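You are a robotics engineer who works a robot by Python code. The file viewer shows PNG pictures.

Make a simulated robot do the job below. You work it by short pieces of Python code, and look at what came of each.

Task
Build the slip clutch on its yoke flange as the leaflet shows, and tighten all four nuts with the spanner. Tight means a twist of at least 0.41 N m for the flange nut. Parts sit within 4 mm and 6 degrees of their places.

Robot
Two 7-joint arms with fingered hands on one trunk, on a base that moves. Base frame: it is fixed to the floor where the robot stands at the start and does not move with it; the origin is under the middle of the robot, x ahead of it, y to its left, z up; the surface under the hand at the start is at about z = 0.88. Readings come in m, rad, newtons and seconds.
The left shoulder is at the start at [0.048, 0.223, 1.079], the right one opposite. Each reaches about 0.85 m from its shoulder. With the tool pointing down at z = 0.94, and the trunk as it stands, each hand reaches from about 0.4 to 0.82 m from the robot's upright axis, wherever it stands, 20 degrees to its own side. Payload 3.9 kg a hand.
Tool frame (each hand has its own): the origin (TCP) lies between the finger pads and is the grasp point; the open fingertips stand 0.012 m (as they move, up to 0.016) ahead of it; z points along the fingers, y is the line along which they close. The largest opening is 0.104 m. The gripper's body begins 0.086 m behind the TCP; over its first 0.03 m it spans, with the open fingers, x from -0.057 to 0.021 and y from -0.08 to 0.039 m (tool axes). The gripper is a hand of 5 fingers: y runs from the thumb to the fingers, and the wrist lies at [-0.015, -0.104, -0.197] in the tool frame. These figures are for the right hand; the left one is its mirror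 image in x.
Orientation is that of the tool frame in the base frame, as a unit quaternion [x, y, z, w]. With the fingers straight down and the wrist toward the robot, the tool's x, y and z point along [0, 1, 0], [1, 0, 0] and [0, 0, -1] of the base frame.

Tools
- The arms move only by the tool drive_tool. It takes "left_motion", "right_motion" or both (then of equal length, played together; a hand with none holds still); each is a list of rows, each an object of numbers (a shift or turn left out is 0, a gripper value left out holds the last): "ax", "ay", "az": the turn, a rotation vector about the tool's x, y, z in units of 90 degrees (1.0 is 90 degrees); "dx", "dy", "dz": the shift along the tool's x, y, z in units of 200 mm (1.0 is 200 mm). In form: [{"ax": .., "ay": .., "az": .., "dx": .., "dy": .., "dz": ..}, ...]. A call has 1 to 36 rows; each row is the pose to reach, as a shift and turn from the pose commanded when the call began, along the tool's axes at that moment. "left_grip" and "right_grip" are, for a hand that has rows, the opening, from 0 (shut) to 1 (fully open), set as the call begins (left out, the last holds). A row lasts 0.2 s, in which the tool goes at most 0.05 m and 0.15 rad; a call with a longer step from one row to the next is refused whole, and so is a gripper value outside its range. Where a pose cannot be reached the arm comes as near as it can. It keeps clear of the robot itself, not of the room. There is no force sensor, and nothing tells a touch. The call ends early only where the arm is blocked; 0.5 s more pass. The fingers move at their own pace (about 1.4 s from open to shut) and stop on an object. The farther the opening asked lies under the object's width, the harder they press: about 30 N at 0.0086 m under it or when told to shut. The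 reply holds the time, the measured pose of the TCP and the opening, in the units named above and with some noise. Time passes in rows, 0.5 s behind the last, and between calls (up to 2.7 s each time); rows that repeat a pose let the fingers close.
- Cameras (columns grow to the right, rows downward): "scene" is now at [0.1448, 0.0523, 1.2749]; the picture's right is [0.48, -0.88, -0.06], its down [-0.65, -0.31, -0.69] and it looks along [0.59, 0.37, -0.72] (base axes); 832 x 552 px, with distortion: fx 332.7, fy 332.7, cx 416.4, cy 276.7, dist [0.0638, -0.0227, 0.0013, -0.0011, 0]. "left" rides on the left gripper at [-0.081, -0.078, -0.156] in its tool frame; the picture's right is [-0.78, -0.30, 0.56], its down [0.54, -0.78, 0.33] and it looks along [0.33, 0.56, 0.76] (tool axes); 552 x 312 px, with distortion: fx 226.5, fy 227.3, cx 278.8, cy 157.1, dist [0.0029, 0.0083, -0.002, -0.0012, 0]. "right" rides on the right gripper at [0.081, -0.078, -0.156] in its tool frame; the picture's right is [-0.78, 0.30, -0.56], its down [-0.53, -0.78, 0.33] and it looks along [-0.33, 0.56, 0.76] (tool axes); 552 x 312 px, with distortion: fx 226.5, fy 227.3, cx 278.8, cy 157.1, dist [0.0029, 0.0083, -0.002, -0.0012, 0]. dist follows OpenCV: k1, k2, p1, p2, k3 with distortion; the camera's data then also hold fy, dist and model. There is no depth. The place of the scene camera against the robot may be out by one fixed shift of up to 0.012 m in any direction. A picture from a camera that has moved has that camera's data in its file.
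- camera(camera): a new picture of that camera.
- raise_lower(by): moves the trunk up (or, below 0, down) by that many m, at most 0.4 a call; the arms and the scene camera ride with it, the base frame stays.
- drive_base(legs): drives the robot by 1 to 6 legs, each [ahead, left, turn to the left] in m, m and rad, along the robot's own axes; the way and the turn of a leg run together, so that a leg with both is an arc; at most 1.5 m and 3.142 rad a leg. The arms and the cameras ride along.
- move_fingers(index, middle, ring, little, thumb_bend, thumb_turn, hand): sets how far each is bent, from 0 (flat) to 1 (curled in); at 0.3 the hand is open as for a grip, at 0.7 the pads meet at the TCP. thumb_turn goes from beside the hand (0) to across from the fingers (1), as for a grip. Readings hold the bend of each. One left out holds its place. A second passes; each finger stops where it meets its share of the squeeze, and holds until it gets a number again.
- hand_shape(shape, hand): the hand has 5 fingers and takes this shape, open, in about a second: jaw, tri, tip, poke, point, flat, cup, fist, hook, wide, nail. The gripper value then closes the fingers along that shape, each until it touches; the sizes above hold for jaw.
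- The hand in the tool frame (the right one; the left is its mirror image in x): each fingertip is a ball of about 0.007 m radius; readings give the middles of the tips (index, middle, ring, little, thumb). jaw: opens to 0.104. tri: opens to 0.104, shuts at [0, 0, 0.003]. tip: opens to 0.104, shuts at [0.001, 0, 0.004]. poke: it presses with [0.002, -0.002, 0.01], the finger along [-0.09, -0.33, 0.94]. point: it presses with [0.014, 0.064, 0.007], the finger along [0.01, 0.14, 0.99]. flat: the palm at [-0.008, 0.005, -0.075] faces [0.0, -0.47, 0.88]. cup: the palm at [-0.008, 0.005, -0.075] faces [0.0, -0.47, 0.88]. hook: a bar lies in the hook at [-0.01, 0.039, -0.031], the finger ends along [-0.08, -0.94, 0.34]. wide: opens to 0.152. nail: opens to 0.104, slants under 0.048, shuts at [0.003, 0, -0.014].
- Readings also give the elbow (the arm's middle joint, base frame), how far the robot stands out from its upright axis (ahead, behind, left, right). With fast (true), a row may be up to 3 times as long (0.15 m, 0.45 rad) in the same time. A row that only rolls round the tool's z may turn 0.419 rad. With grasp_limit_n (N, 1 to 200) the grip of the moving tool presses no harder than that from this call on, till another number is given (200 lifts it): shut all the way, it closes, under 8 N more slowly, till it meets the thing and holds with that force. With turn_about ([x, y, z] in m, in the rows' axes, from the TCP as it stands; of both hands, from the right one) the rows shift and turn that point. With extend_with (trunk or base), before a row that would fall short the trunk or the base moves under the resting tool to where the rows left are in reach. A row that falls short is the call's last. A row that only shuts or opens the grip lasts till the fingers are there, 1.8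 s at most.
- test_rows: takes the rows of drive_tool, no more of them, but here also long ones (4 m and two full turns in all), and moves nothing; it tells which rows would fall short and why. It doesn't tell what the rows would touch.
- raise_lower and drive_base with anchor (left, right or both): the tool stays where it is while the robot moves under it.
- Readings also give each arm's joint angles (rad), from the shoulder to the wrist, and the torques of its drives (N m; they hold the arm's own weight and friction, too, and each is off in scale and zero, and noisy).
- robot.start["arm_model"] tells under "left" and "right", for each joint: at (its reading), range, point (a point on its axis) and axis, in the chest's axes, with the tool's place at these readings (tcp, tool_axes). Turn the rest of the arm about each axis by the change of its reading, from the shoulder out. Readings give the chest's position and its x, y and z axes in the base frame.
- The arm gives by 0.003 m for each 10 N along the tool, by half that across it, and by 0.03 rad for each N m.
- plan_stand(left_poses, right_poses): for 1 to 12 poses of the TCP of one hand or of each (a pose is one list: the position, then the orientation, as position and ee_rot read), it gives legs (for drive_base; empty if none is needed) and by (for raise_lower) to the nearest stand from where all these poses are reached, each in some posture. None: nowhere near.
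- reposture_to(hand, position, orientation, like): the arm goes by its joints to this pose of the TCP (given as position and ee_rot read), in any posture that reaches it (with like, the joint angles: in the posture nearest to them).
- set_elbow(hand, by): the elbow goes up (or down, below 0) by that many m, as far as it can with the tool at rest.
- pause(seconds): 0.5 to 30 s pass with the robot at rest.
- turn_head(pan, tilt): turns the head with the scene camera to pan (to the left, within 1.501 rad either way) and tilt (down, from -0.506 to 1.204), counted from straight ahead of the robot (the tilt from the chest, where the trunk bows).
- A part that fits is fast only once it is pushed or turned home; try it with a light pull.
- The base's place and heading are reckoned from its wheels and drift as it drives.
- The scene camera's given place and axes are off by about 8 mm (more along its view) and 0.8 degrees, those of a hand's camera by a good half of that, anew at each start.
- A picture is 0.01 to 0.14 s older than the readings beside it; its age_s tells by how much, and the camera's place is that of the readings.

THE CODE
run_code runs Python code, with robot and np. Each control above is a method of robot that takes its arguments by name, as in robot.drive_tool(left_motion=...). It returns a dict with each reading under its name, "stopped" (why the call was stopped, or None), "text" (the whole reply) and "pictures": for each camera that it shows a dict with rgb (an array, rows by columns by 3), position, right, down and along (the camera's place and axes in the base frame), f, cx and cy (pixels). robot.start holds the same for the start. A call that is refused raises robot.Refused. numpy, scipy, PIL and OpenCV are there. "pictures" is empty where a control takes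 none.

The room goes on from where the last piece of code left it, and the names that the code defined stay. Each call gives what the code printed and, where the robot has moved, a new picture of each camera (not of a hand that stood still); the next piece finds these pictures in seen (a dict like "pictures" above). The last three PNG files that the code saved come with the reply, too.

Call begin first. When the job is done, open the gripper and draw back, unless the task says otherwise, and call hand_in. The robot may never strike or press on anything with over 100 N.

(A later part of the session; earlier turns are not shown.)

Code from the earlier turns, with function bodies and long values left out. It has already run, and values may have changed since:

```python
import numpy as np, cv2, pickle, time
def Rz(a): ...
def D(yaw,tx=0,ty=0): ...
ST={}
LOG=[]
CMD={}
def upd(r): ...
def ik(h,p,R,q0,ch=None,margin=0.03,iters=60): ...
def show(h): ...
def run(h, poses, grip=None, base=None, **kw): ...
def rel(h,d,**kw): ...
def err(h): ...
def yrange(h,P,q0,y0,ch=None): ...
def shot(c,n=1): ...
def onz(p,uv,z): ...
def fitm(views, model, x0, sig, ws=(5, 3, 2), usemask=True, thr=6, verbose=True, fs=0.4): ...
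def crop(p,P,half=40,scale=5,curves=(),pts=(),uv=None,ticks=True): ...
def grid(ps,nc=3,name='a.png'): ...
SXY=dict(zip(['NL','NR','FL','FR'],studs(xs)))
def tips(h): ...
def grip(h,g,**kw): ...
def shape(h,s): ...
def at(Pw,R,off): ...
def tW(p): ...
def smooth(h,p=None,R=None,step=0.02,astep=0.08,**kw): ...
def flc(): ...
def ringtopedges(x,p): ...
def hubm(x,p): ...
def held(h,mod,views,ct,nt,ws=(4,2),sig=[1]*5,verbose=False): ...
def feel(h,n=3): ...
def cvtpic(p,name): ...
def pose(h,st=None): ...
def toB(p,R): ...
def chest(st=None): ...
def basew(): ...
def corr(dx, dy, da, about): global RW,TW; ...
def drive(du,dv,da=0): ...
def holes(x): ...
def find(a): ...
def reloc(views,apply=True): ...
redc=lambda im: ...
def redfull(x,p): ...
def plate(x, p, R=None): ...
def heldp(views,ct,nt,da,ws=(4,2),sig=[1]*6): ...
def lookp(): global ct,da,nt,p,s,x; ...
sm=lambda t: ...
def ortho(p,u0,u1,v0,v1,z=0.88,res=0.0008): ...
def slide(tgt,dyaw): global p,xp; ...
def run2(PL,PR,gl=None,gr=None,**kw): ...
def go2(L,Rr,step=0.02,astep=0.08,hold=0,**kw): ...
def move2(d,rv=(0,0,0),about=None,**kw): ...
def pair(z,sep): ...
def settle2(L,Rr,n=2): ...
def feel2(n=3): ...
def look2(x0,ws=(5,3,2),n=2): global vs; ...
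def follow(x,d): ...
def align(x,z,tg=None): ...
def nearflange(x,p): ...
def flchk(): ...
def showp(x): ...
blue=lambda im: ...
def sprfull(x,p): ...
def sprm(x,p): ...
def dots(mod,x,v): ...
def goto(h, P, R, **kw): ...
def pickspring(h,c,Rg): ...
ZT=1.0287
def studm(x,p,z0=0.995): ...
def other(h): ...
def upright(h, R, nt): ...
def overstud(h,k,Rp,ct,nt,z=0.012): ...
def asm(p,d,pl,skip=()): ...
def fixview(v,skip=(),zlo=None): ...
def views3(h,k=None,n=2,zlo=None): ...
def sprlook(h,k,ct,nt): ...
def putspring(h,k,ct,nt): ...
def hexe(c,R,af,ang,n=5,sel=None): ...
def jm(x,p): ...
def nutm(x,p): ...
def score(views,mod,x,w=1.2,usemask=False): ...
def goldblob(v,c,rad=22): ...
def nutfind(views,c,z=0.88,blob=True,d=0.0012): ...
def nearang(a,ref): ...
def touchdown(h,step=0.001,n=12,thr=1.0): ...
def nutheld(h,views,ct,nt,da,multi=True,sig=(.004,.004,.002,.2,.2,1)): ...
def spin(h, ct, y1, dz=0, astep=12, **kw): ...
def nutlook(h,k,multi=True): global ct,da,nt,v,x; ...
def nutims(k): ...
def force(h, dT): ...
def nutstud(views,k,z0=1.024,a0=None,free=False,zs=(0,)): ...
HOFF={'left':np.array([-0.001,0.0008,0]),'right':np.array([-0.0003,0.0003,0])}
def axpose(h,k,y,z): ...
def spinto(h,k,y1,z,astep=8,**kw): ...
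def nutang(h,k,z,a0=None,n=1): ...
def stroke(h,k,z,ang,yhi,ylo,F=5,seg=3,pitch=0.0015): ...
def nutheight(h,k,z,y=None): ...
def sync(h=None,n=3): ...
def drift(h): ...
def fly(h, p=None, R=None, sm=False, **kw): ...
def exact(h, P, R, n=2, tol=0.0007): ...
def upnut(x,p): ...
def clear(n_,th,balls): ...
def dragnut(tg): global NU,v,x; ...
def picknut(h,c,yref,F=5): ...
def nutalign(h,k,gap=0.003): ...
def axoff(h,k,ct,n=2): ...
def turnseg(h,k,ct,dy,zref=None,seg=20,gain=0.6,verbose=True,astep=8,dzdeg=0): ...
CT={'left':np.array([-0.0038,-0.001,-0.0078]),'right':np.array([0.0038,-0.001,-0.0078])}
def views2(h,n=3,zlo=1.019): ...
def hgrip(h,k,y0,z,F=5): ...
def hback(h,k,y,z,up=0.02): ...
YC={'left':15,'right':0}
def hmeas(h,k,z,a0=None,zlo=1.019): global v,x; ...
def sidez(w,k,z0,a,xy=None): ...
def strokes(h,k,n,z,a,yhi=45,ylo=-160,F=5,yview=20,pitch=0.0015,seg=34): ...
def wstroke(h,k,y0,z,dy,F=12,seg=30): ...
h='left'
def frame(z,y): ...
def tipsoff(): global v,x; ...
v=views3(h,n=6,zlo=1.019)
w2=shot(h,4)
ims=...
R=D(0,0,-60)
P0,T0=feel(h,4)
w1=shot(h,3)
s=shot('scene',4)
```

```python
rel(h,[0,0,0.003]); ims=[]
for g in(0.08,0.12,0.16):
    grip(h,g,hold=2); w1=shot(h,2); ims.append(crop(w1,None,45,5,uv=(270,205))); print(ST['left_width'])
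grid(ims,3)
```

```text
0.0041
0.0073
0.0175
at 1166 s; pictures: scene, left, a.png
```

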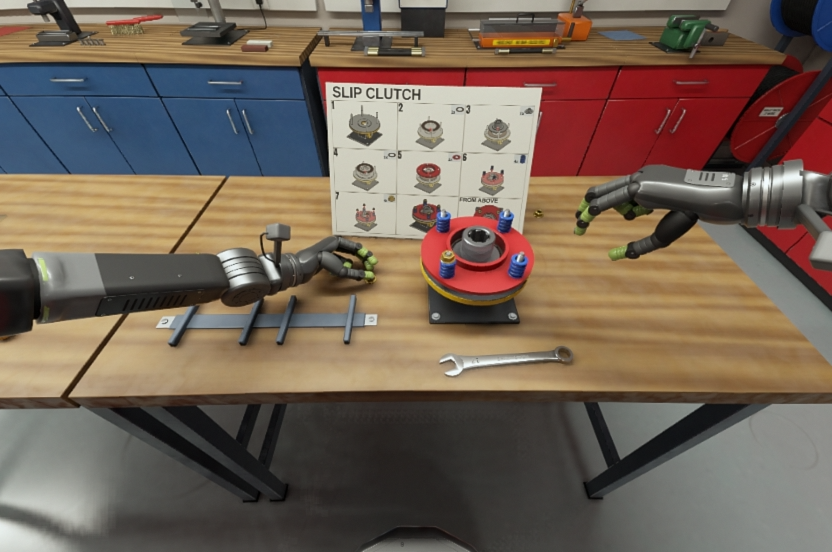

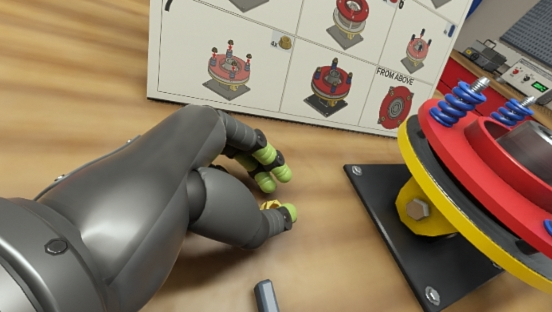

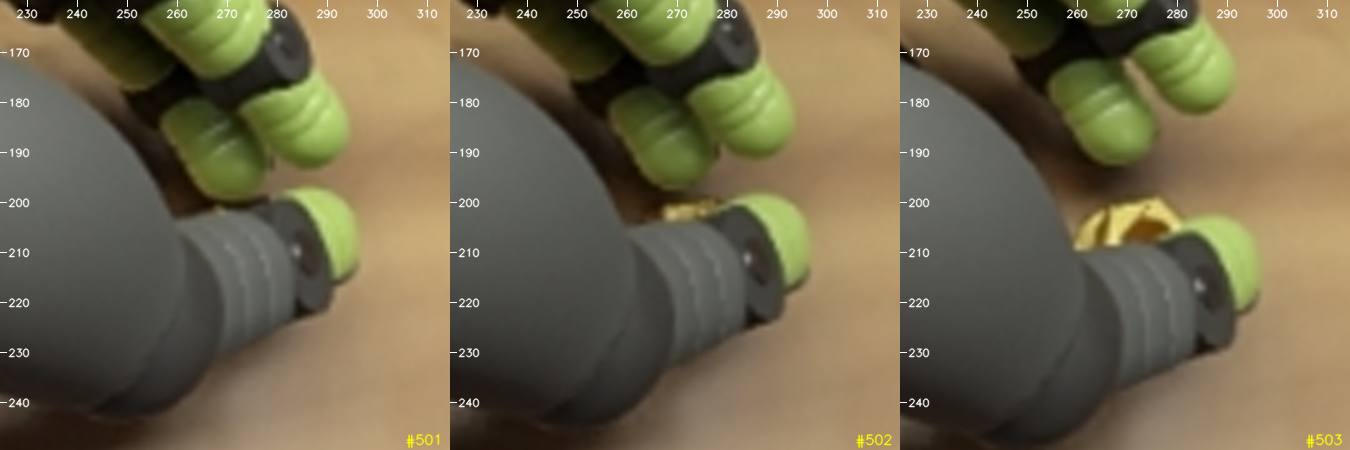

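```python
c=onz(LOG[503],(273,206),0.888); print(c)
rel(h,[0,0,0.04],step=0.01); fly(h,[0.62,0.30,0.95],D(0)); shape(h,'nail'); grip(h,0.33,hold=1,grasp_limit_n=5)
w1=shot(h,3); s=shot('scene',4); x=nutfind([w1],c); N3=x[:3].copy(); grid([crop(w1,c,30,8,dots(nutm,x,w1)),crop(s,c,20,12)],2)
```

```text
[0.621  0.2771 0.888 ]
nut [ 0.6171  0.2732  0.88   -0.      0.      0.043 ] score 30
at 1173 s; pictures: scene, left, a.png
```

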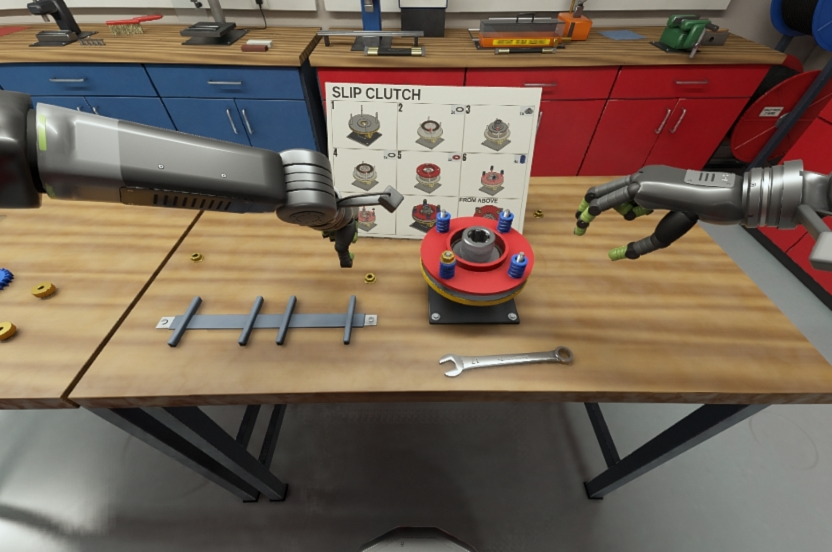

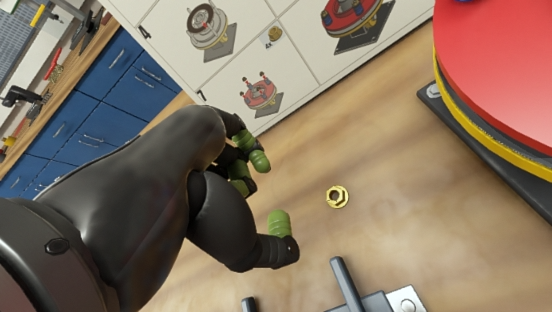

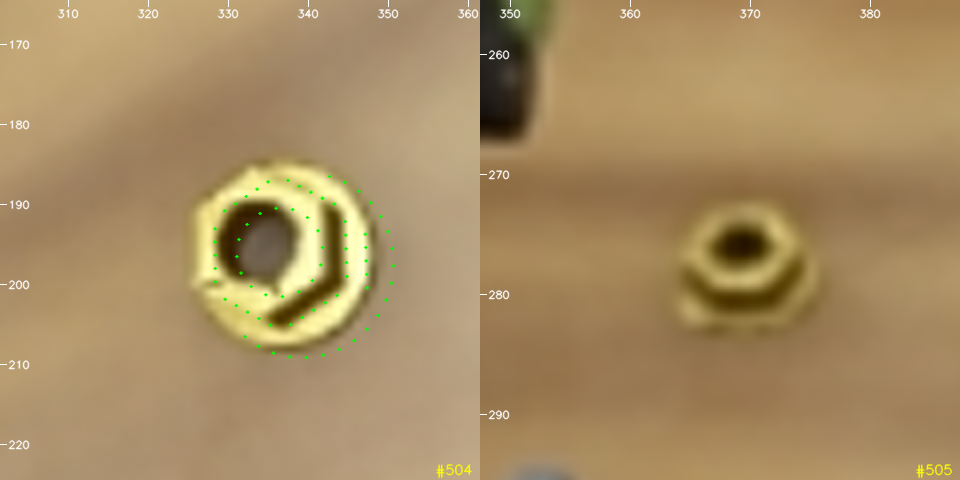

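```python
def nutfind(views,c,z=0.88,blob=True,d=0.0012):
    if blob: c=goldblob(views[0],np.array([c[0],c[1],z+0.006]))
    best=None; ds=[(0,0),(d,0),(-d,0),(0,d),(0,-d)]+([(a*2.2*d,b*2.2*d) for a in(-1,0,1) for b in(-1,0,1) if a or b] if blob else [])
    for dx,dy in ds:
        for a in(0,0.2,0.4):
            x=fitm(views,nutm,[c[0]+dx,c[1]+dy,z,0,0,a],[.005,.005,1e-5,1e-5,1e-5,1],ws=(2.5,1.5),usemask=False,verbose=False); sc=score(views,nutm,x)
            if best is None or sc>best[0]: best=(sc,x)
    x=best[1]; x[5]=((x[5]*100+30)%60-30)/100; print('nut',x,'score %.0f'%best[0]); return x
x=nutfind([w1],N3); N3=x[:3].copy()
c0,C0=chest(); q0=np.array([2.07,0.08,-1.97,1.69,1.36,-1.34,1.89])
for kk in('FL','NR','FR'):
    for du,dv in((0,0),(0.05,0),(0.1,0),(0.0,-0.11),(0.05,-0.11),(0.1,-0.11)):
        ch=(c0+[du,dv,1.19-c0[2]],C0); P=np.array([*SXY[kk],1.016]); q,e=ik('left',P,D(15),q0,ch); print(kk,du,dv,round(e,4),yrange('left',P,q,15,ch))
x,ct,nt,da=picknut(h,N3,-50)
```

```text
nut [ 0.6196  0.2751  0.88   -0.     -0.      0.0678] score 55
FL 0 0 0.0 [-95, 65]
FL 0.05 0 0.0001 [-125, 85]
FL 0.1 0 0.0 [-165, 95]
FL 0.0 -0.11 0.0 [-105, 95]
FL 0.05 -0.11 0.0 [-145, 125]
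FL 0.1 -0.11 0.0 [-205, 125]
NR 0 0 0.0 [-135, 35]
NR 0.05 0 0.0 [-155, 45]
NR 0.1 0 0.0 [-175, 45]
NR 0.0 -0.11 0.0003 [-165, 105]
NR 0.05 -0.11 0.0 [-225, 105]
NR 0.1 -0.11 0.0 [-245, 95]
FR 0 0 0.0002 [-75, 15]
FR 0.05 0 0.0 [-105, 25]
FR 0.1 0 0.0 [-125, 35]
FR 0.0 -0.11 0.0 [-95, 55]
FR 0.05 -0.11 0.0001 [-125, 75]
FR 0.1 -0.11 0.0 [-165, 95]
nut [ 0.6194  0.2753  0.88    0.     -0.      0.0495] score 57
nut [ 0.6203  0.2741  0.88   -0.     -0.      0.0643] score 47
[ 1.1  1.  -0.6]
down [0.6233 0.2744 0.872 ] [0.2 0.4 1.4]
w 0.0174 0.0171
nut [ 0.6201  0.273   0.9117  0.0086 -0.0095 -0.5535] ct [-2.8 -1.  -6.4] nt [-0.017 -0.003] da -1.9 sc 48
at 1186 s; pictures: scene, left, a.png
```

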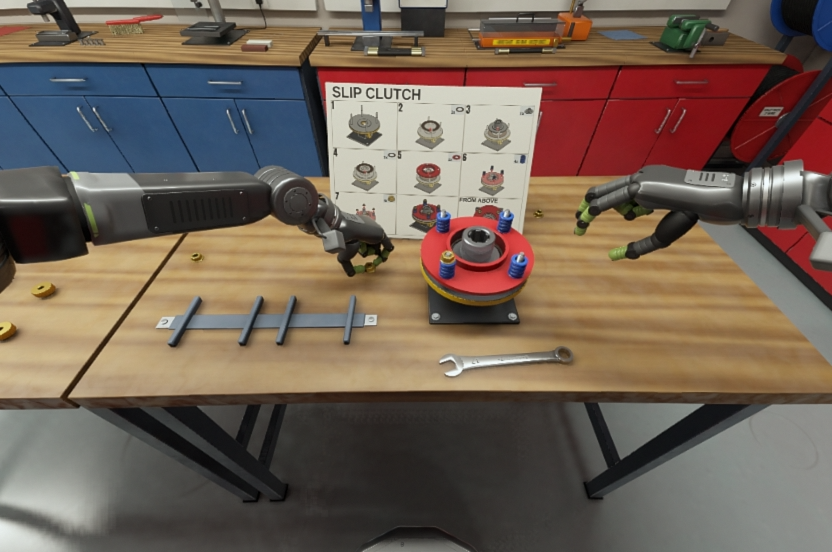

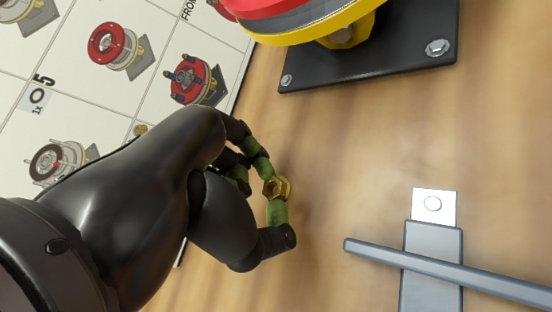

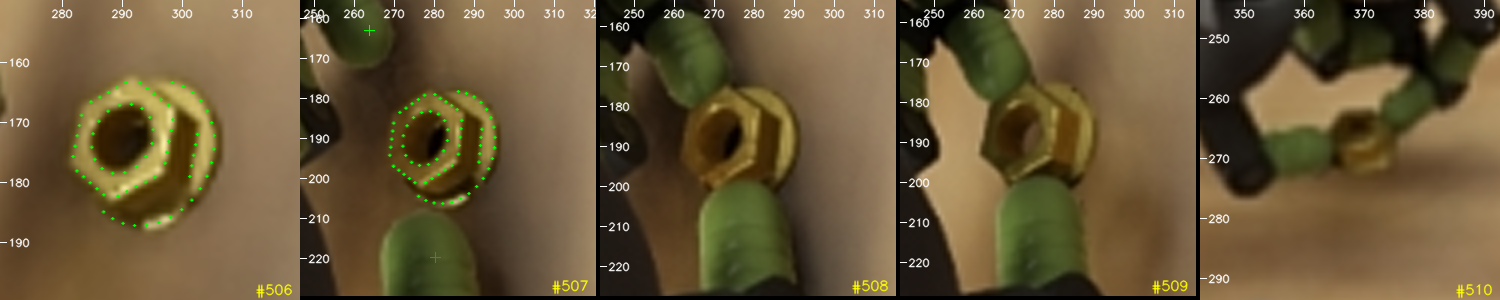

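```python
fly(h,[0.60,0.28,1.08],step=0.02); fly(h,[0.54,0.30,1.09],D(15))
fly('right',[0.48,-0.06,1.10],D(55,-25))
print({k_:ST[k_] for k_ in ST if 'stands' in k_ or 'out' in k_})
drive(0.10,-0.08); upd(robot.turn_head(pan=0.0,tilt=0.85)); s=shot('scene',3); reloc([s,shot('right',2),shot('left',2)]); sync(); print(basew(),chest()[0],ST['left_width']); show('left'); show('right')
```

```text
{'stands out': [0.544, 0.368, 0.44, 0.609], "left joints allow a turn about the tool's z of": [3.84, -2.094], "right joints allow a turn about the tool's z of": [2.793, -2.967]}
drive None [ 0.1558  0.0979 -0.0045]
reloc mm [0.8406 0.8913] deg -0.02795975394342417 [143, 35, 110] 0.2883087198547969
[ 0.1566  0.0992 -0.005 ] [0.1356 0.0966 1.185 ] 0.0167
left p [0.6407 0.2179 1.0908] yaw 14.9 z [ 0.0042 -0.0015 -1.    ] w 0.0167 q [ 2.36  0.5  -2.16  1.94  1.46 -1.2   1.65] elb [0.396 0.465 1.379]
right p [ 0.5791 -0.1399  1.1002] yaw 54.9 z [ 0.2453  0.3476 -0.905 ] w 0.0418 q [ 0.68  1.24 -0.3   2.05  1.87 -1.   -0.38] elb [ 0.249 -0.434  1.108]
at 1194 s; pictures: scene, right, left
```

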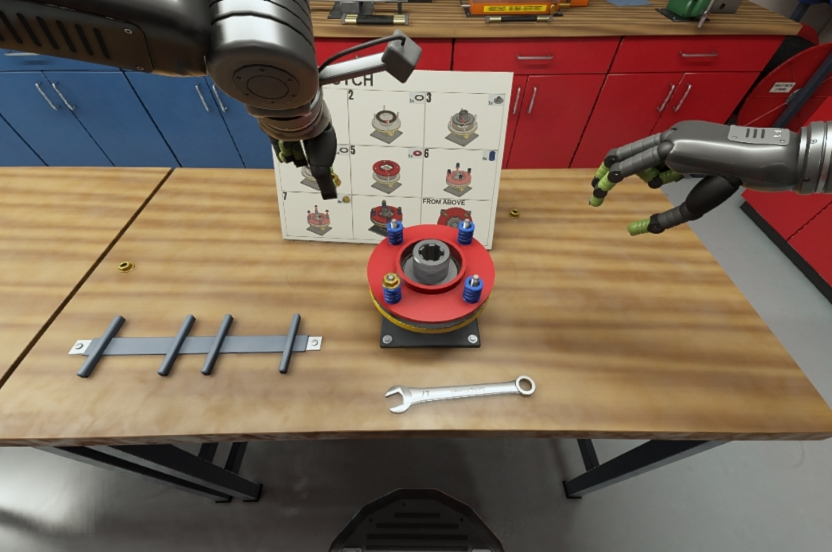

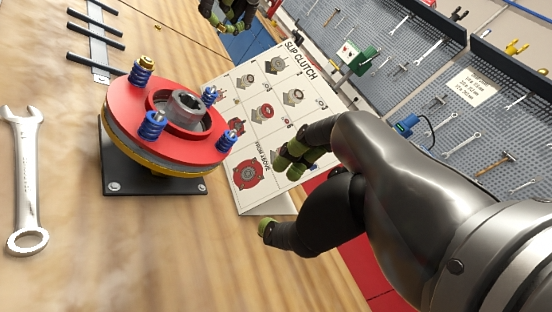

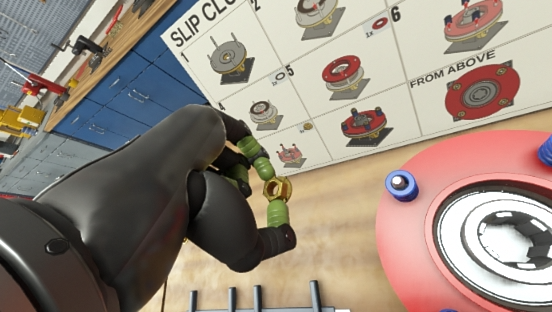

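```python
fly('right',[0.625,-0.07,1.07],D(55,-25)); k='FL'; Rg=D(20)
P=at([*SXY[k],ZT+0.012]+HOFF[h],Rg,ct); fly(h,P+[0,0,0.03],Rg); fly(h,P,Rg,step=0.01); exact(h,P,Rg,1)
def nutlook(h,k,multi=True):
    global ct,nt,da,v,x
    v=views3(h,n=3,zlo=1.019); vv=[w for w in v if w['name']!='scene']; x,ct,nt,da=nutheld(h,vv,ct,nt,da,multi); e=x[:2]-SXY[k]; print('off',(e*1000).round(1),'gap %.1f'%((x[2]-ZT)*1000)); return e
e=nutalign(h,k)
grid(nutims(k)+[crop(w,[*SXY[k],1.035],hf,sc) for w,hf,sc in zip(v,(25,19,19),(6,8,8))],3)
```

```text
fix [array([-0.6,  0.7,  2.3]), array([-0.4, -0.2,  1.2]), array([ 0.3,  0.1, -0.6])]
nut [0.6443 0.1341 1.0404 0.0216 0.0257 0.1868] ct [-4.4 -2.  -8.7] nt [-0.031  0.013] da -1.8 sc 67
off [-1.6 -0.6] gap 11.7
fix [array([-0.3,  1. ,  1.4]), array([ 0.2, -0.3,  0.8]), array([ 0.4,  0.3, -1. ])]
nut [ 0.6461  0.1321  1.0341 -0.0097  0.1001  0.2515] ct [ -4.1  -2.7 -10.1] nt [-0.03   0.093] da 4.7 sc 71
off [ 0.1 -2.6] gap 5.4
fix [array([ 0.4,  0.8, -0.2]), array([-0.3, -0.1,  1.4]), array([ 0.5,  0.6, -1.2])]
nut [ 0.6451  0.1353  1.0319 -0.0407  0.0377  0.1741] ct [-5.4 -2.  -6.9] nt [0.02  0.045] da -3.0 sc 65
off [-0.9  0.6] gap 3.2
fix [array([0.1, 0.1, 0.6]), array([-0.1, -0.2,  1.2]), array([ 0.5,  0.5, -1. ])]
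nut [ 0.6462  0.1355  1.0306 -0.033   0.0358  0.1806] ct [-6.  -2.4 -7.8] nt [0.014 0.041] da -2.4 sc 63
off [0.3 0.9] gap 1.9
at 1201 s; pictures: scene, right, left, a.png
```

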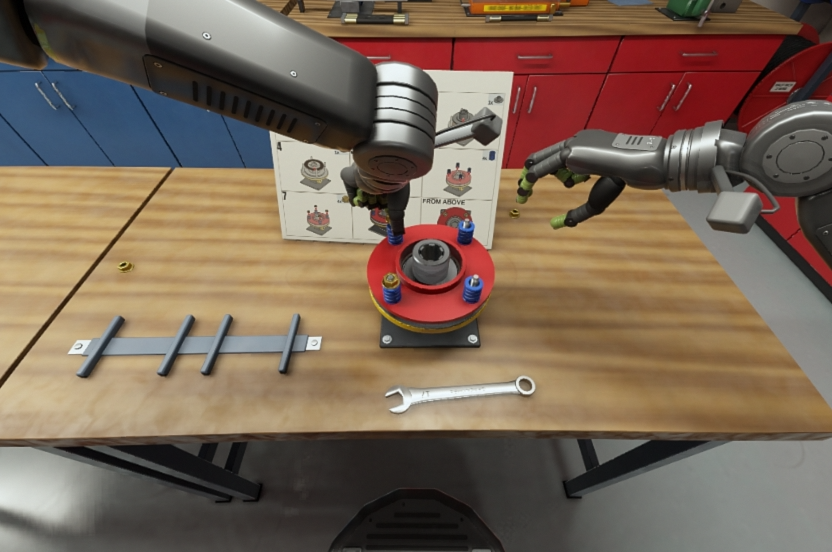

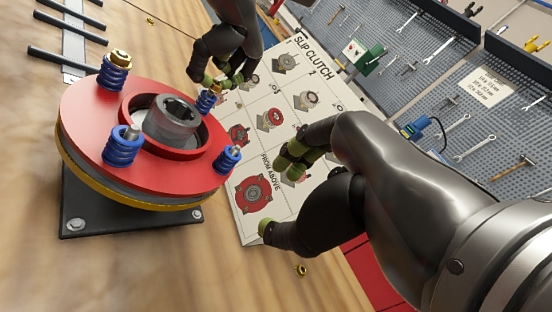

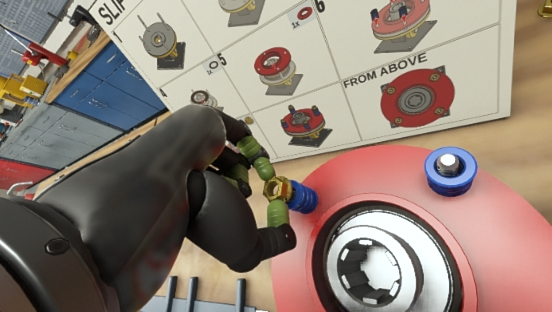

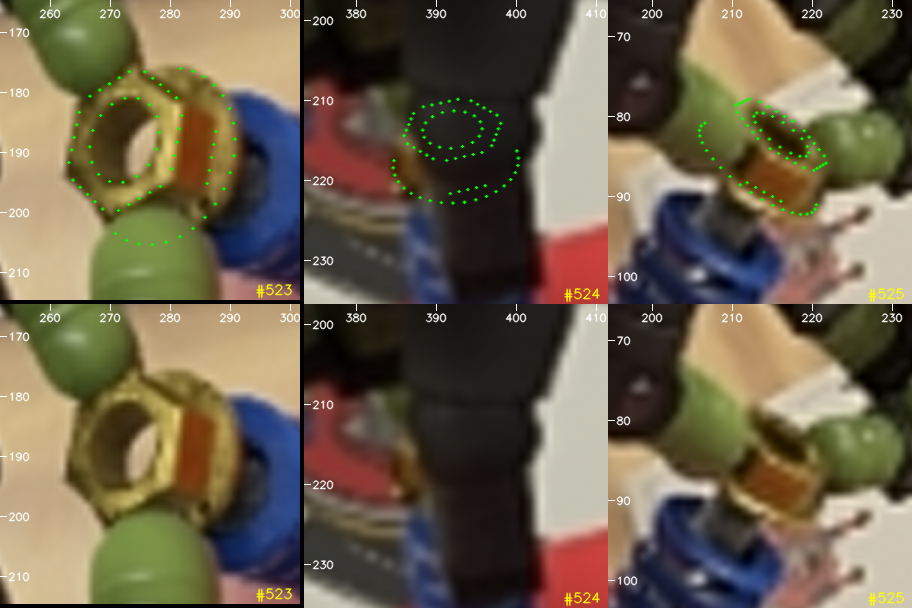

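```python
def setnut(h,k,e=(0,0)):
    c0=CT[h]; P0,T0=feel(h,4); z0=(P0+pose(h)[1]@c0)[2]
    rel(h,[-0.6*e[0],-0.6*e[1],-0.002],step=0.002)
    for i in range(10):
        rel(h,[0,0,-0.001]); P,T=feel(h,3); F=force(h,T-T0); R=pose(h)[1]; o=(P+R@c0-[*SXY[k],ZT]-HOFF[h])
        print(i,'nut',(o*1000).round(1),'F',F.round(1),'err z %.1f'%err(h)[0][2],'tips z',(tips(h)[[0,4],2]*1000).round(1))
        if (F[2]>2.5 and err(h)[0][2]>2.3 and o[2]<-0.001) or err(h)[0][2]>4 or o[2]<-0.0045: break
setnut(h,k,e); e=nutlook(h,k); grid(nutims(k)+[crop(w,[*SXY[k],1.035],hf,sc) for w,hf,sc in zip(v,(25,19,19),(6,8,8))],3)
```

```text
0 nut [1.9 0.4 1.5] F [-0.9  0.2  1.4] err z 1.6 tips z [-13. -14.]
1 nut [ 1.7 -0.7 -0.7] F [0.1 0.7 0.8] err z 0.4 tips z [-13.1 -14. ]
2 nut [ 0.1 -0.9 -2.7] F [ 0.2  0.8 -0.7] err z -0.6 tips z [-13.3 -14. ]
3 nut [ 0.  -1.  -2.6] F [-0.6  1.   1.1] err z 0.5 tips z [-13.3 -14. ]
4 nut [ 0.1 -1.1 -2.7] F [-0.3  0.4  2.9] err z 1.4 tips z [-13.5 -14. ]
5 nut [ 0.1 -1.2 -2.6] F [-1.6 -0.5  5.8] err z 2.5 tips z [-13.5 -14. ]
fix [array([-0.6,  0.2,  0.7]), array([ 0.1, -0.2,  1. ]), array([ 0.4,  0.3, -0.8])]
nut [ 0.6448  0.1335  1.0268 -0.0134  0.0364  0.1417] ct [-4.  -2.  -9.1] nt [-0.004  0.036] da -6.3 sc 63
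off [-1.1 -1.2] gap -1.9
at 1206 s; pictures: scene, left, a.png
```

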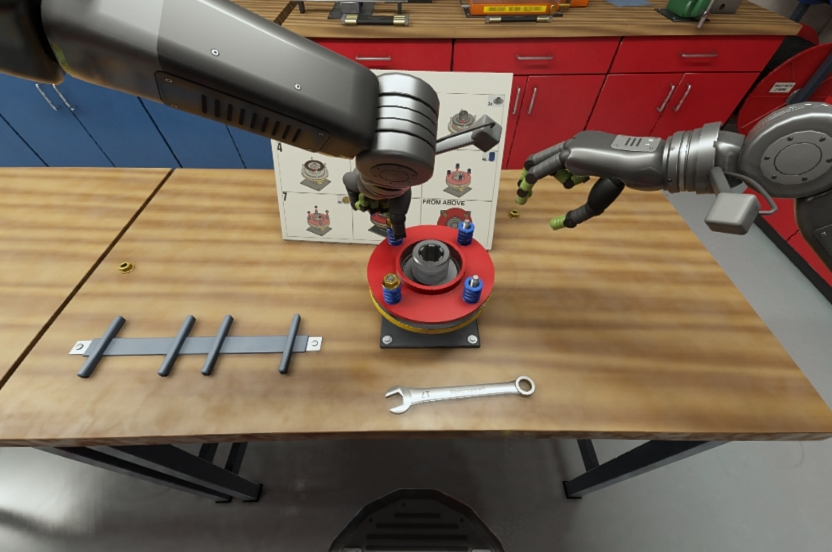

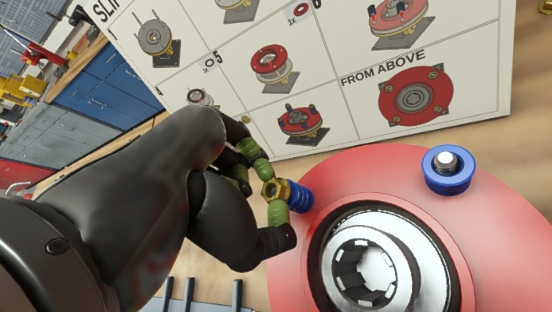

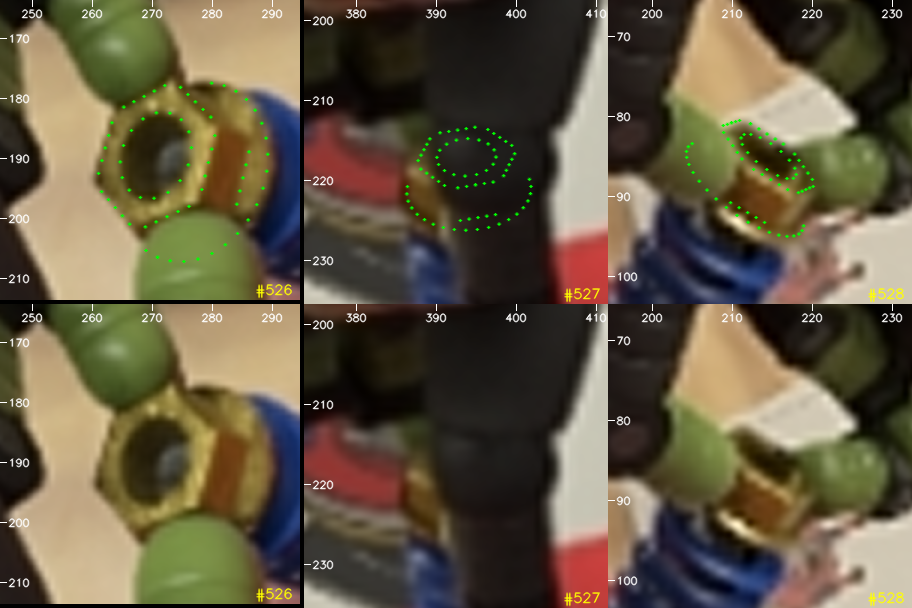

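```python
def startnut(h,k,y0,y1,press=0.0017):
    dzp=err(h)[0][2]/1000; rel(h,[0,0,dzp-press]); YC[h]=y0
    ok=turnseg(h,k,CT[h],y1-y0,seg=19,gain=0.5); YC[h]=y1
    if not ok: return False
    P0,T0=feel(h,4); vs=[shot(h,3)]; e0=err(h)[0][2]
    for i in range(3):
        rel(h,[0,0,0.002]); P,T=feel(h,3); print('pull',((P-P0)*1000).round(1),force(h,T-T0).round(1),'err %.1f'%err(h)[0][2]); vs.append(shot(h,3))
        if P[2]-P0[2]>0.002: break
    rel(h,[0,0,err(h)[0][2]/1000]); grid([crop(w,None,30,6,uv=(285,192)) for w in vs],4); return True
startnut(h,k,20,-170)
```

```text
yaw 1.7 (cmd 1.4) off [0.9 0.1] z 1.0263 cmdz 1.0244 w 0.0153 tips [[-2.7, 14.7, -13.5], [-3.0, -17.8, -14.0]]
yaw -17.8 (cmd -17.6) off [ 0.9 -1.3] z 1.0257 cmdz 1.0244 w 0.0154 tips [[-2.7, 14.7, -13.5], [-3.0, -17.8, -14.0]]
yaw -36.9 (cmd -36.6) off [ 0.4 -1.5] z 1.0247 cmdz 1.0244 w 0.0154 tips [[-2.7, 14.7, -13.5], [-3.0, -17.8, -14.0]]
yaw -55.8 (cmd -55.6) off [ 1.7 -0.6] z 1.0260 cmdz 1.0244 w 0.0153 tips [[-2.7, 14.7, -13.5], [-3.2, -16.9, -13.9]]
yaw -74.6 (cmd -74.6) off [ 1.  -0.3] z 1.0257 cmdz 1.0244 w 0.0154 tips [[-2.7, 14.7, -13.5], [-1.9, -17.5, -14.7]]
yaw -93.7 (cmd -93.6) off [-0.  -0.9] z 1.0260 cmdz 1.0244 w 0.0154 tips [[-2.7, 14.7, -13.5], [-1.9, -17.5, -14.7]]
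yaw -112.5 (cmd -112.6) off [-0.5 -0.2] z 1.0255 cmdz 1.0244 w 0.0153 tips [[-2.7, 14.7, -13.5], [-0.7, -17.0, -14.0]]
yaw -131.4 (cmd -131.6) off [-1.1  1.6] z 1.0240 cmdz 1.0244 w 0.0154 tips [[-2.7, 14.7, -13.5], [-1.0, -17.1, -14.2]]
yaw -150.6 (cmd -150.6) off [-0.3  1.8] z 1.0239 cmdz 1.0244 w 0.0154 tips [[-2.7, 14.7, -13.5], [-1.0, -17.1, -14.2]]
yaw -169.4 (cmd -169.6) off [-0.7  1. ] z 1.0264 cmdz 1.0244 w 0.0151 tips [[-2.7, 14.7, -13.5], [-2.9, -17.5, -14.0]]
pull [0. 0. 0.] [ 0.4 -0.5 -3.4] err 0.0
pull [-0.1 -0.1  0.4] [-0.3 -1.1 -7.1] err -1.6
pull [0.2 0.8 1.2] [ -1.   -1.6 -11.3] err -2.8
at 1218 s; pictures: scene, left, a.png
```

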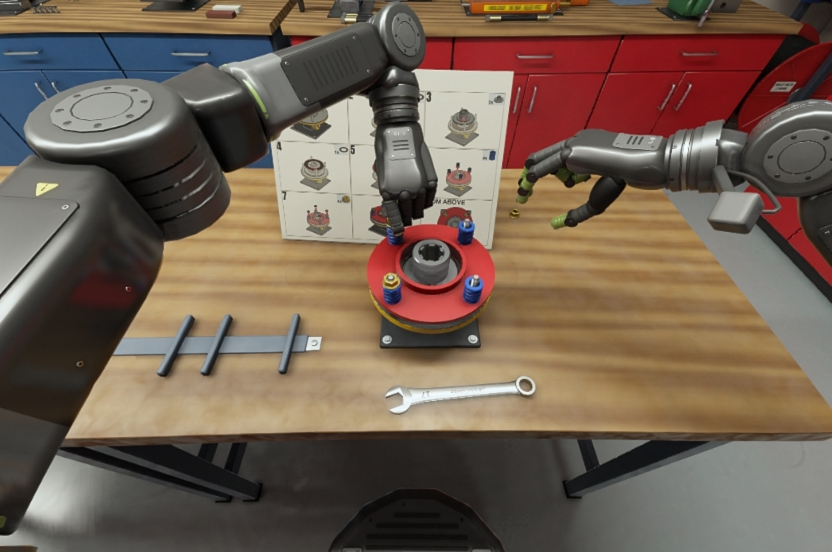

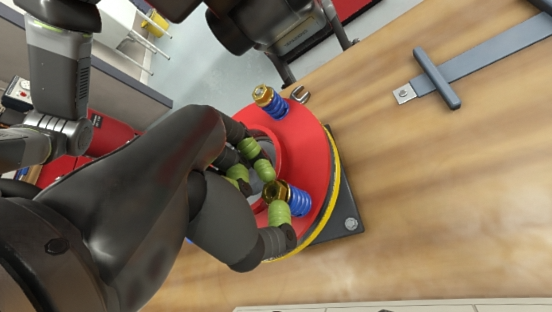

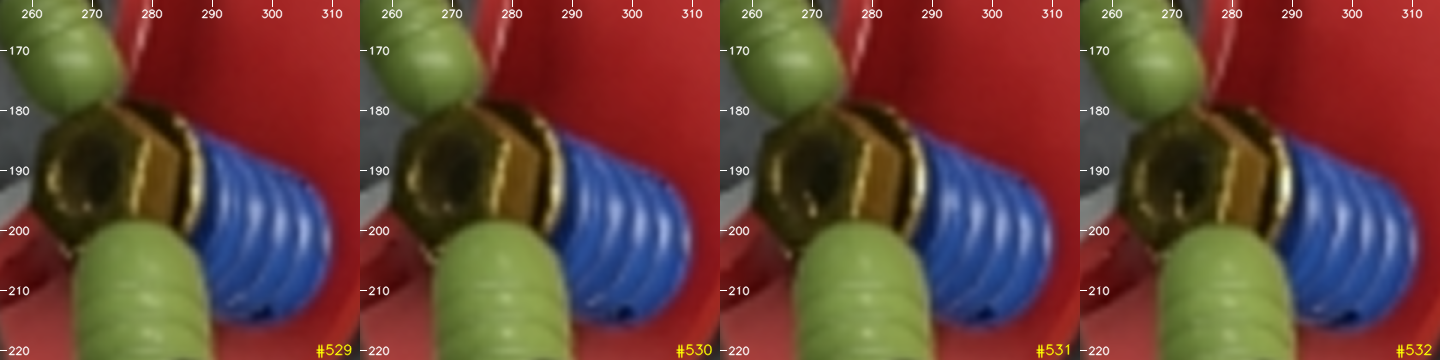

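```python
def turn2(h,k,dy,seg=30,gain=0.5,pitch=0.0015,astep=8,wmin=0.0128):
    ct=CT[h]; n=int(np.ceil(abs(dy)/seg)); cor=np.zeros(3); done=0; why=None; mx=0
    for i in range(n):
        p0,R0=CMD[h]; c=p0+R0@ct; m=int(np.ceil(abs(dy/n)/astep)); ps=[]
        for j in range(1,m+1):
            R=Rz(dy/n*j/m)@R0; ps.append((c+cor*j/m+[0,0,pitch/360*dy/n*j/m]-R@ct,R))
        r=run(h,ps); done+=dy/n
        e,y,w,T=axoff(h,k,ct,1); cor=np.r_[-gain*np.clip(e[:2],-0.002,0.002),0]; mx=max(mx,np.linalg.norm(e[:2]))
        if r.get('bad'): why='bad'; done+=(y-(YC[h]+done)+180)%360-180; break
        if np.linalg.norm(e[:2])>0.0045: why='off'; break
        if w<wmin or w>0.0195: why='slip w %.4f'%w; break
    YC[h]+=done; return done,why,mx
def strokes(h,k,n,z,a,yhi=80,ylo=-175,F=5,yview=20,zend=1.0165,zlo=1.019):
    out=[]
    for i in range(n):
        y0=yhi-((yhi-a)%60); w=hgrip(h,k,y0,z+0.0003,F); YC[h]=y0
        if not(0.0135<w<0.0215): print('bad grip'); hback(h,k,yview,z); break
        dy=max(ylo-y0,-244 if y0>yhi-20 else -250); done,why,mx=turn2(h,k,dy); ye=YC[h]; v2=shot(h,1)
        hback(h,k,yview,z); z+=done/360*0.0015; zm,a=hmeas(h,k,z,zlo=zlo); zs=[sidez(w_,k,z,a)[0] for w_ in v]; print('  turned %.0f'%done,why,'mx %.1f lag %.0f z pred %.4f meas %.4f'%(mx*1000,(a-ye+30)%60-30,z,zm),zs)
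        z=0.6*z+0.4*(np.mean(zs+[zm])-0.0003); z=max(z,1.0175); out.append((v2,v))
        if why and (z<1.0195 or 'slip' not in why): break
    grid([crop(o[0],None,19,8,uv=(279,190)) for o in out]+[crop(o[1][-1],[*SXY[k],1.025],15,10) for o in out],len(out))
    return z,a
hback(h,k,20,1.024); z,a=hmeas(h,k,1.024)
z,a=strokes(h,k,4,1.0242,a)
```

```text
fix [array([-0.5, -0.4,  1.3]), array([ -3.9, -11.4,   9.3])]
FL z 1.0233 ang 47.8 off [0.2 0.8] tilt [-0. -0.] sc 72
grip y 48 w 0.0165 [-0.4 -0.   0.5] [[-3.0, 16.1, -13.1], [-2.4, -17.9, -14.9]]
fix [array([1.6, 1. , 1.3]), array([0.9, 2.4, 1.6])]
FL z 1.0241 ang 45.3 off [-0.2 -0.2] tilt [-0. -0.] sc 75
  turned -223 None mx 2.0 lag -20 z pred 1.0233 meas 1.0241 [np.float64(1.0238), np.float64(1.0237)]
grip y 45 w 0.0164 [-0.5  0.   0.7] [[-3.2, 16.7, -13.3], [-2.7, -18.9, -14.7]]
fix [array([-0.2,  0.3,  1.1]), array([0.8, 2. , 1.6])]
FL z 1.0233 ang 33.0 off [-0.3  0.2] tilt [-0. -0.] sc 77
  turned -220 None mx 2.2 lag 28 z pred 1.0225 meas 1.0233 [np.float64(1.0234), np.float64(1.0231)]
grip y 33 w 0.0167 [-1.2  1.1  2. ] [[-2.6, 14.9, -12.0], [-1.6, -17.7, -14.9]]
fix [array([0.2, 1.2, 1.9]), array([0.8, 2.2, 1.8])]
FL z 1.0224 ang 22.6 off [-0.2  0. ] tilt [ 0. -0.] sc 81
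  turned -208 None mx 2.7 lag 18 z pred 1.0218 meas 1.0224 [np.float64(1.0223), np.float64(1.0219)]
grip y 23 w 0.0176 [1.4 0.5 0. ] [[-2.9, 15.8, -13.4], [-2.8, -17.0, -14.9]]
fix [array([-1.6,  0.9,  1.3]), array([1. , 2.5, 1.6])]
FL z 1.0219 ang 26.5 off [-0.1 -0.1] tilt [ 0. -0.] sc 81
  turned -198 None mx 2.0 lag 21 z pred 1.0210 meas 1.0219 [np.float64(1.0217), np.float64(1.021)]
at 1317 s; pictures: scene, left, a.png
```

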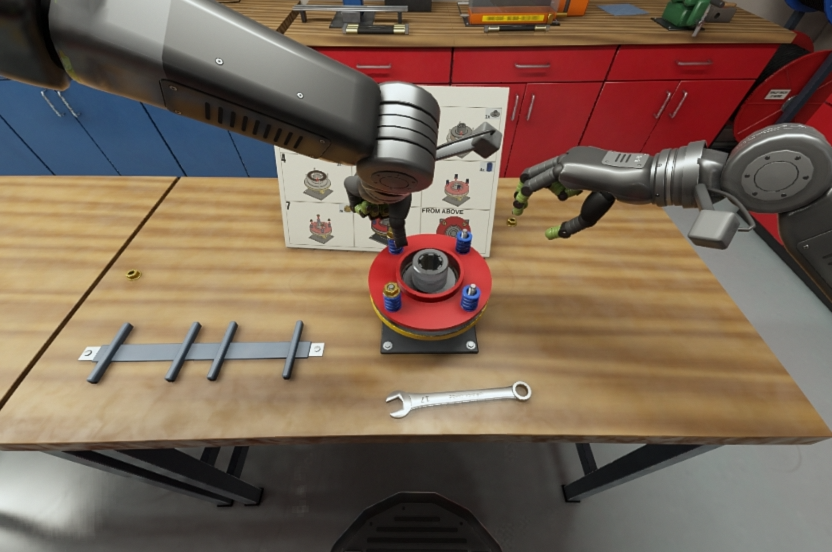

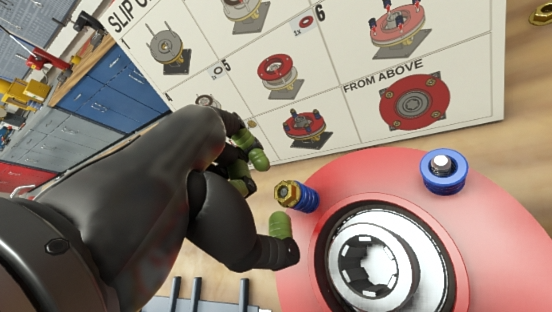

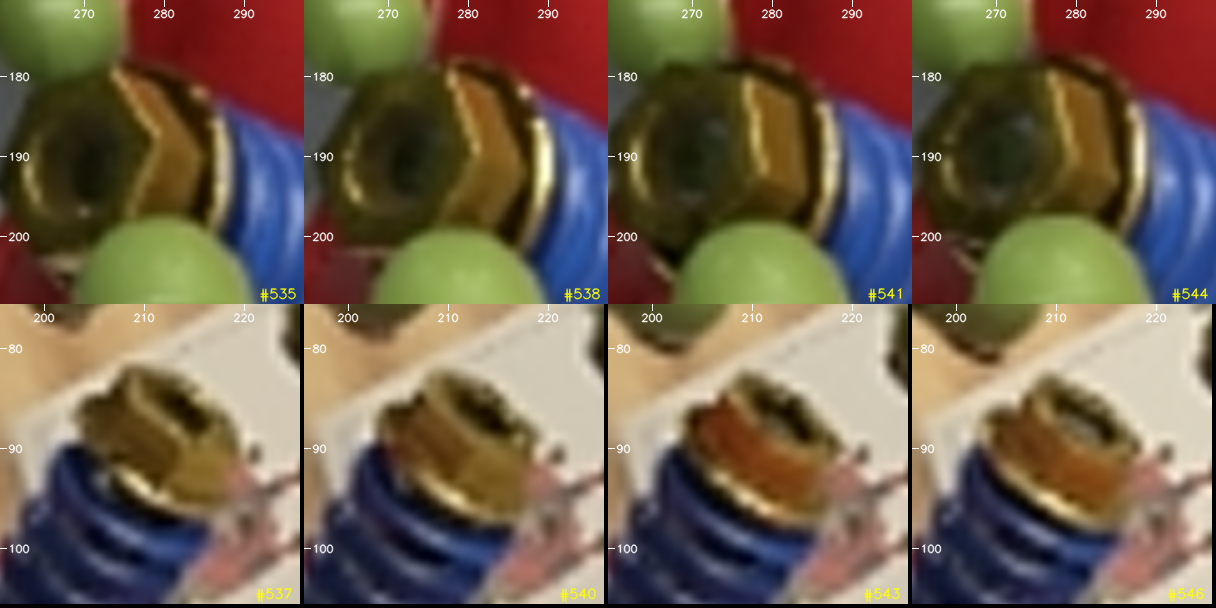

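```python
z,a=strokes(h,k,5,z,a,yhi=85,ylo=-168); print(z,a,chest()[0])
```

```text
grip y 26 w 0.0165 [-1.4  1.3  0.1] [[-3.6, 15.6, -13.1], [-1.9, -18.1, -13.9]]
fix [array([-0.8,  0.6,  2.9]), array([ -3.5, -10.7,   8.7])]
FL z 1.0204 ang 46.3 off [-0.2  0. ] tilt [ 0. -0.] sc 65
  turned -194 None mx 2.7 lag -26 z pred 1.0203 meas 1.0204 [np.float64(1.0207), np.float64(1.02)]
grip y 46 w 0.0170 [-1.8  0.1 -0.2] [[-3.2, 15.8, -12.6], [-3.4, -18.2, -15.0]]
fix [array([-0.2,  0.6,  0.8]), array([1. , 2.8, 1.2])]
FL z 1.0201 ang 52.6 off [-0.2  0.1] tilt [ 0. -0.] sc 86
  turned -214 None mx 3.8 lag -19 z pred 1.0193 meas 1.0201 [np.float64(1.02), np.float64(1.0199)]
grip y 53 w 0.0154 [ 2.8  0.6 -0.9] [[-3.2, 15.0, -12.8], [-2.0, -16.1, -16.5]]
fix [array([0.5, 1.3, 1.8]), array([-3. , -8.4,  7.3])]
FL z 1.0199 ang 16.0 off [-0.6 -0.4] tilt [ 0. -0.] sc 66
  turned -221 None mx 2.4 lag 4 z pred 1.0185 meas 1.0199 [np.float64(1.019), np.float64(1.0184)]
grip y 76 w 0.0162 [-0.5  0.6 -0.6] [[-3.0, 15.6, -12.7], [-2.3, -17.4, -15.3]]
fix [array([2. , 0.4, 1.3]), array([-3.4, -9.9,  8.3])]
FL z 1.0190 ang 35.7 off [-0.3 -0. ] tilt [-0. -0.] sc 73
  turned -108 slip w 0.0093 mx 2.2 lag 8 z pred 1.0182 meas 1.0190 [np.float64(1.0189), np.float64(1.0179)]
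1.0182442091717638 35.65721798526557 [0.133  0.0957 1.2018]
at 1402 s; pictures: scene, a.png
```

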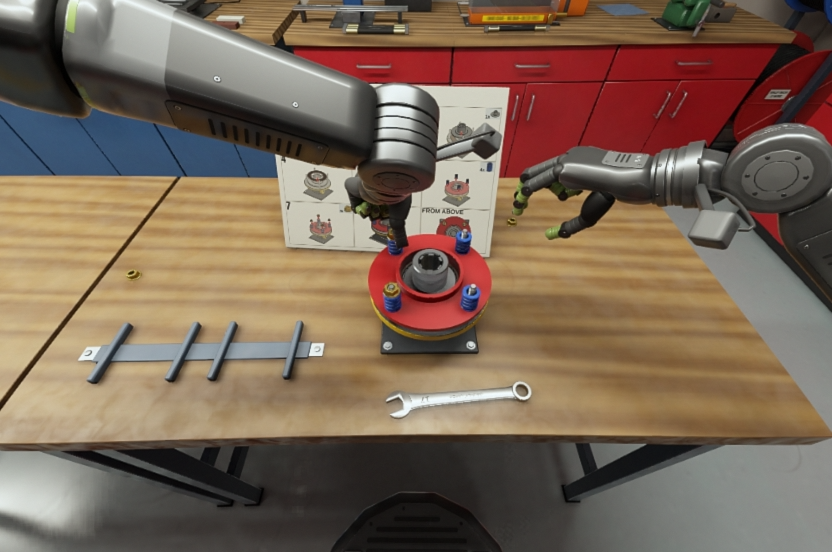

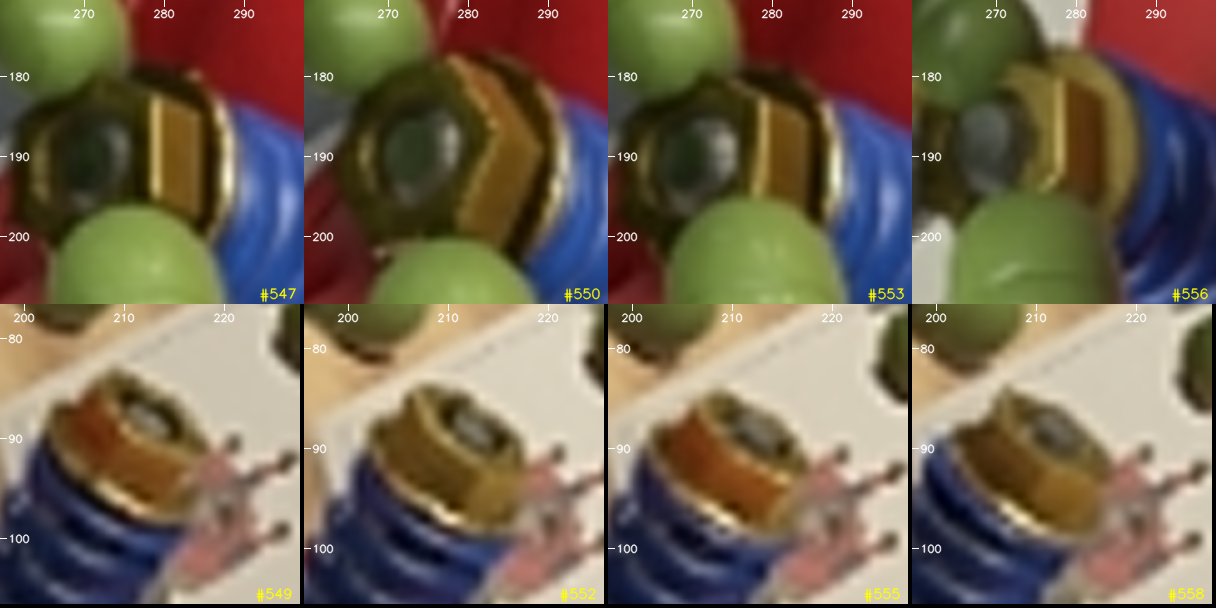

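```python
def finish(h,k,z,a,n=5,F=7,yhi=50,dy=-45,yview=20):
    ims=[]
    for i in range(n):
        y0=yhi-((yhi-a)%60); w=hgrip(h,k,y0,z,F); YC[h]=y0; done,why,mx=turn2(h,k,dy,seg=23); v2=shot(h,1)
        hback(h,k,yview,z); zm,a2=hmeas(h,k,z); d=(a-a2+5)%60-5; print('  hand %.0f nut %.0f'%(done,-d),why); a=a2; ims+=[crop(v2,None,19,7,uv=(279,190)),crop(v[0],[*SXY[k],1.025],19,7,dots(nutm,x,v[0]))]
        if d<0.45*abs(done): break
    grid(ims[0::2]+ims[1::2],len(ims)//2); return a
a=finish(h,k,1.0181,a)
```

```text
grip y 36 w 0.0134 [-0.3  1.2  0. ] [[-3.1, 11.8, -16.0], [-1.9, -14.0, -16.1]]
fix [array([0.2, 0.7, 0.9]), array([ -3.6, -10.6,   8.9])]
FL z 1.0182 ang 21.0 off [0.3 0.1] tilt [0. 0.] sc 80
  hand -22 nut -15 slip w 0.0124
grip y 21 w 0.0167 [-1.4 -1.2 -1.8] [[-2.8, 16.3, -12.4], [-3.8, -18.1, -14.8]]
fix [array([1.5, 0.7, 1.7]), array([1. , 2.7, 1.3])]
FL z 1.0192 ang 52.9 off [-0.1 -0.4] tilt [ 0. -0.] sc 87
  hand -45 nut -28 None
grip y -7 w 0.0122 [0.8 0.1 0.5] [[-4.4, 11.1, -15.1], [-2.9, -11.0, -15.4]]
fix [array([-0.2,  0.5,  1.3]), array([0.9, 2.3, 0.9])]
FL z 1.0196 ang 21.7 off [ 0.1 -0.3] tilt [ 0. -0.] sc 88
  hand -22 nut -31 slip w 0.0089
grip y 22 w 0.0101 [-0.4 -0.7  1.1] [[-2.9, 11.0, -15.1], [-3.0, -13.7, -16.4]]
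fix [array([0.4, 0.1, 2.1]), array([0.9, 2.4, 0.8])]
FL z 1.0194 ang 7.2 off [ 0.2 -0.2] tilt [ 0. -0.] sc 83
  hand -22 nut -14 slip w 0.0086
grip y 7 w 0.0143 [-0.2  0.1  0.5] [[-2.9, 13.3, -15.2], [-1.5, -15.0, -15.8]]
fix [array([-1.4, -0.7,  1.2]), array([0.9, 2.4, 0.9])]
FL z 1.0192 ang 1.9 off [ 0.3 -0.2] tilt [ 0. -0.] sc 83
  hand -22 nut -5 slip w 0.0111
at 1455 s; pictures: scene, a.png
```

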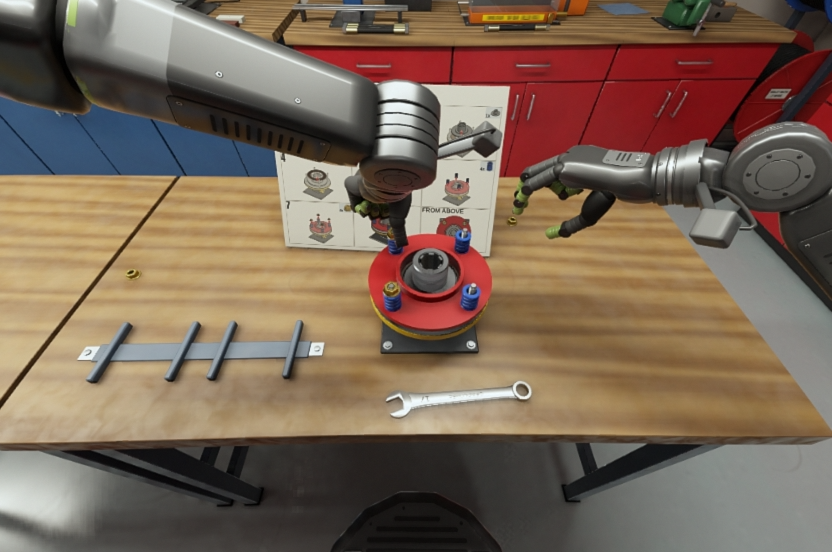

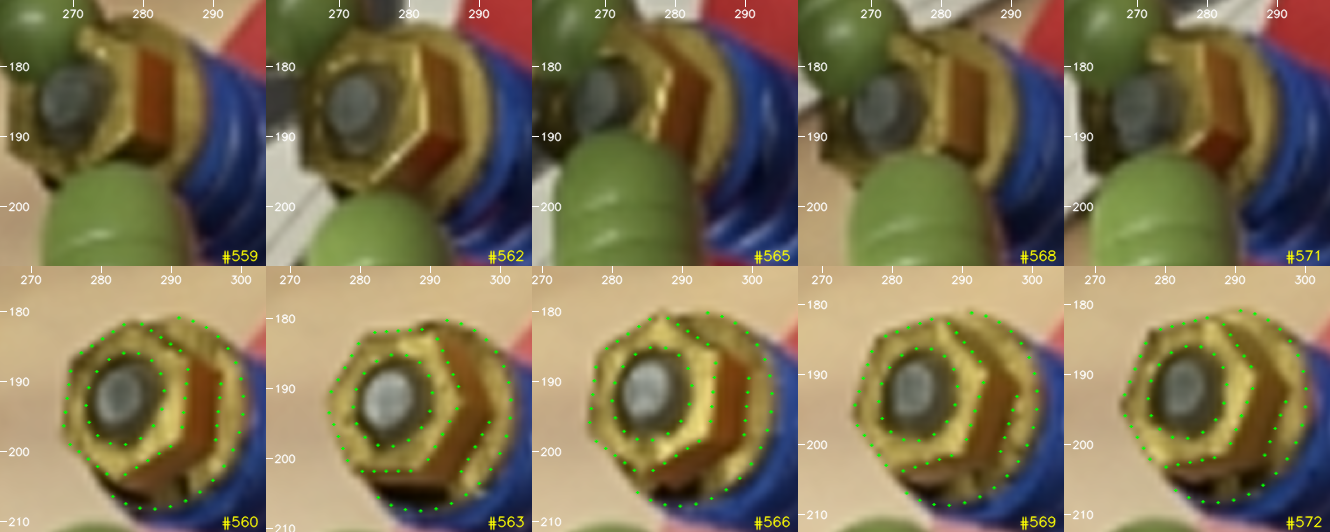

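```python
a=finish(h,k,1.0198,a,n=5,F=6,yhi=70,dy=-50)
```

```text
grip y 62 w 0.0149 [ 0.6 -0.9  0.3] [[-2.9, 15.7, -12.4], [-1.9, -15.8, -15.3]]
fix [array([-0.4,  0.4,  2.1]), array([0.9, 2.4, 1.2])]
FL z 1.0190 ang 1.6 off [ 0.2 -0.3] tilt [ 0. -0.] sc 90
  hand -50 nut -0 slip w 0.0118
at 1467 s; pictures: scene, a.png
```

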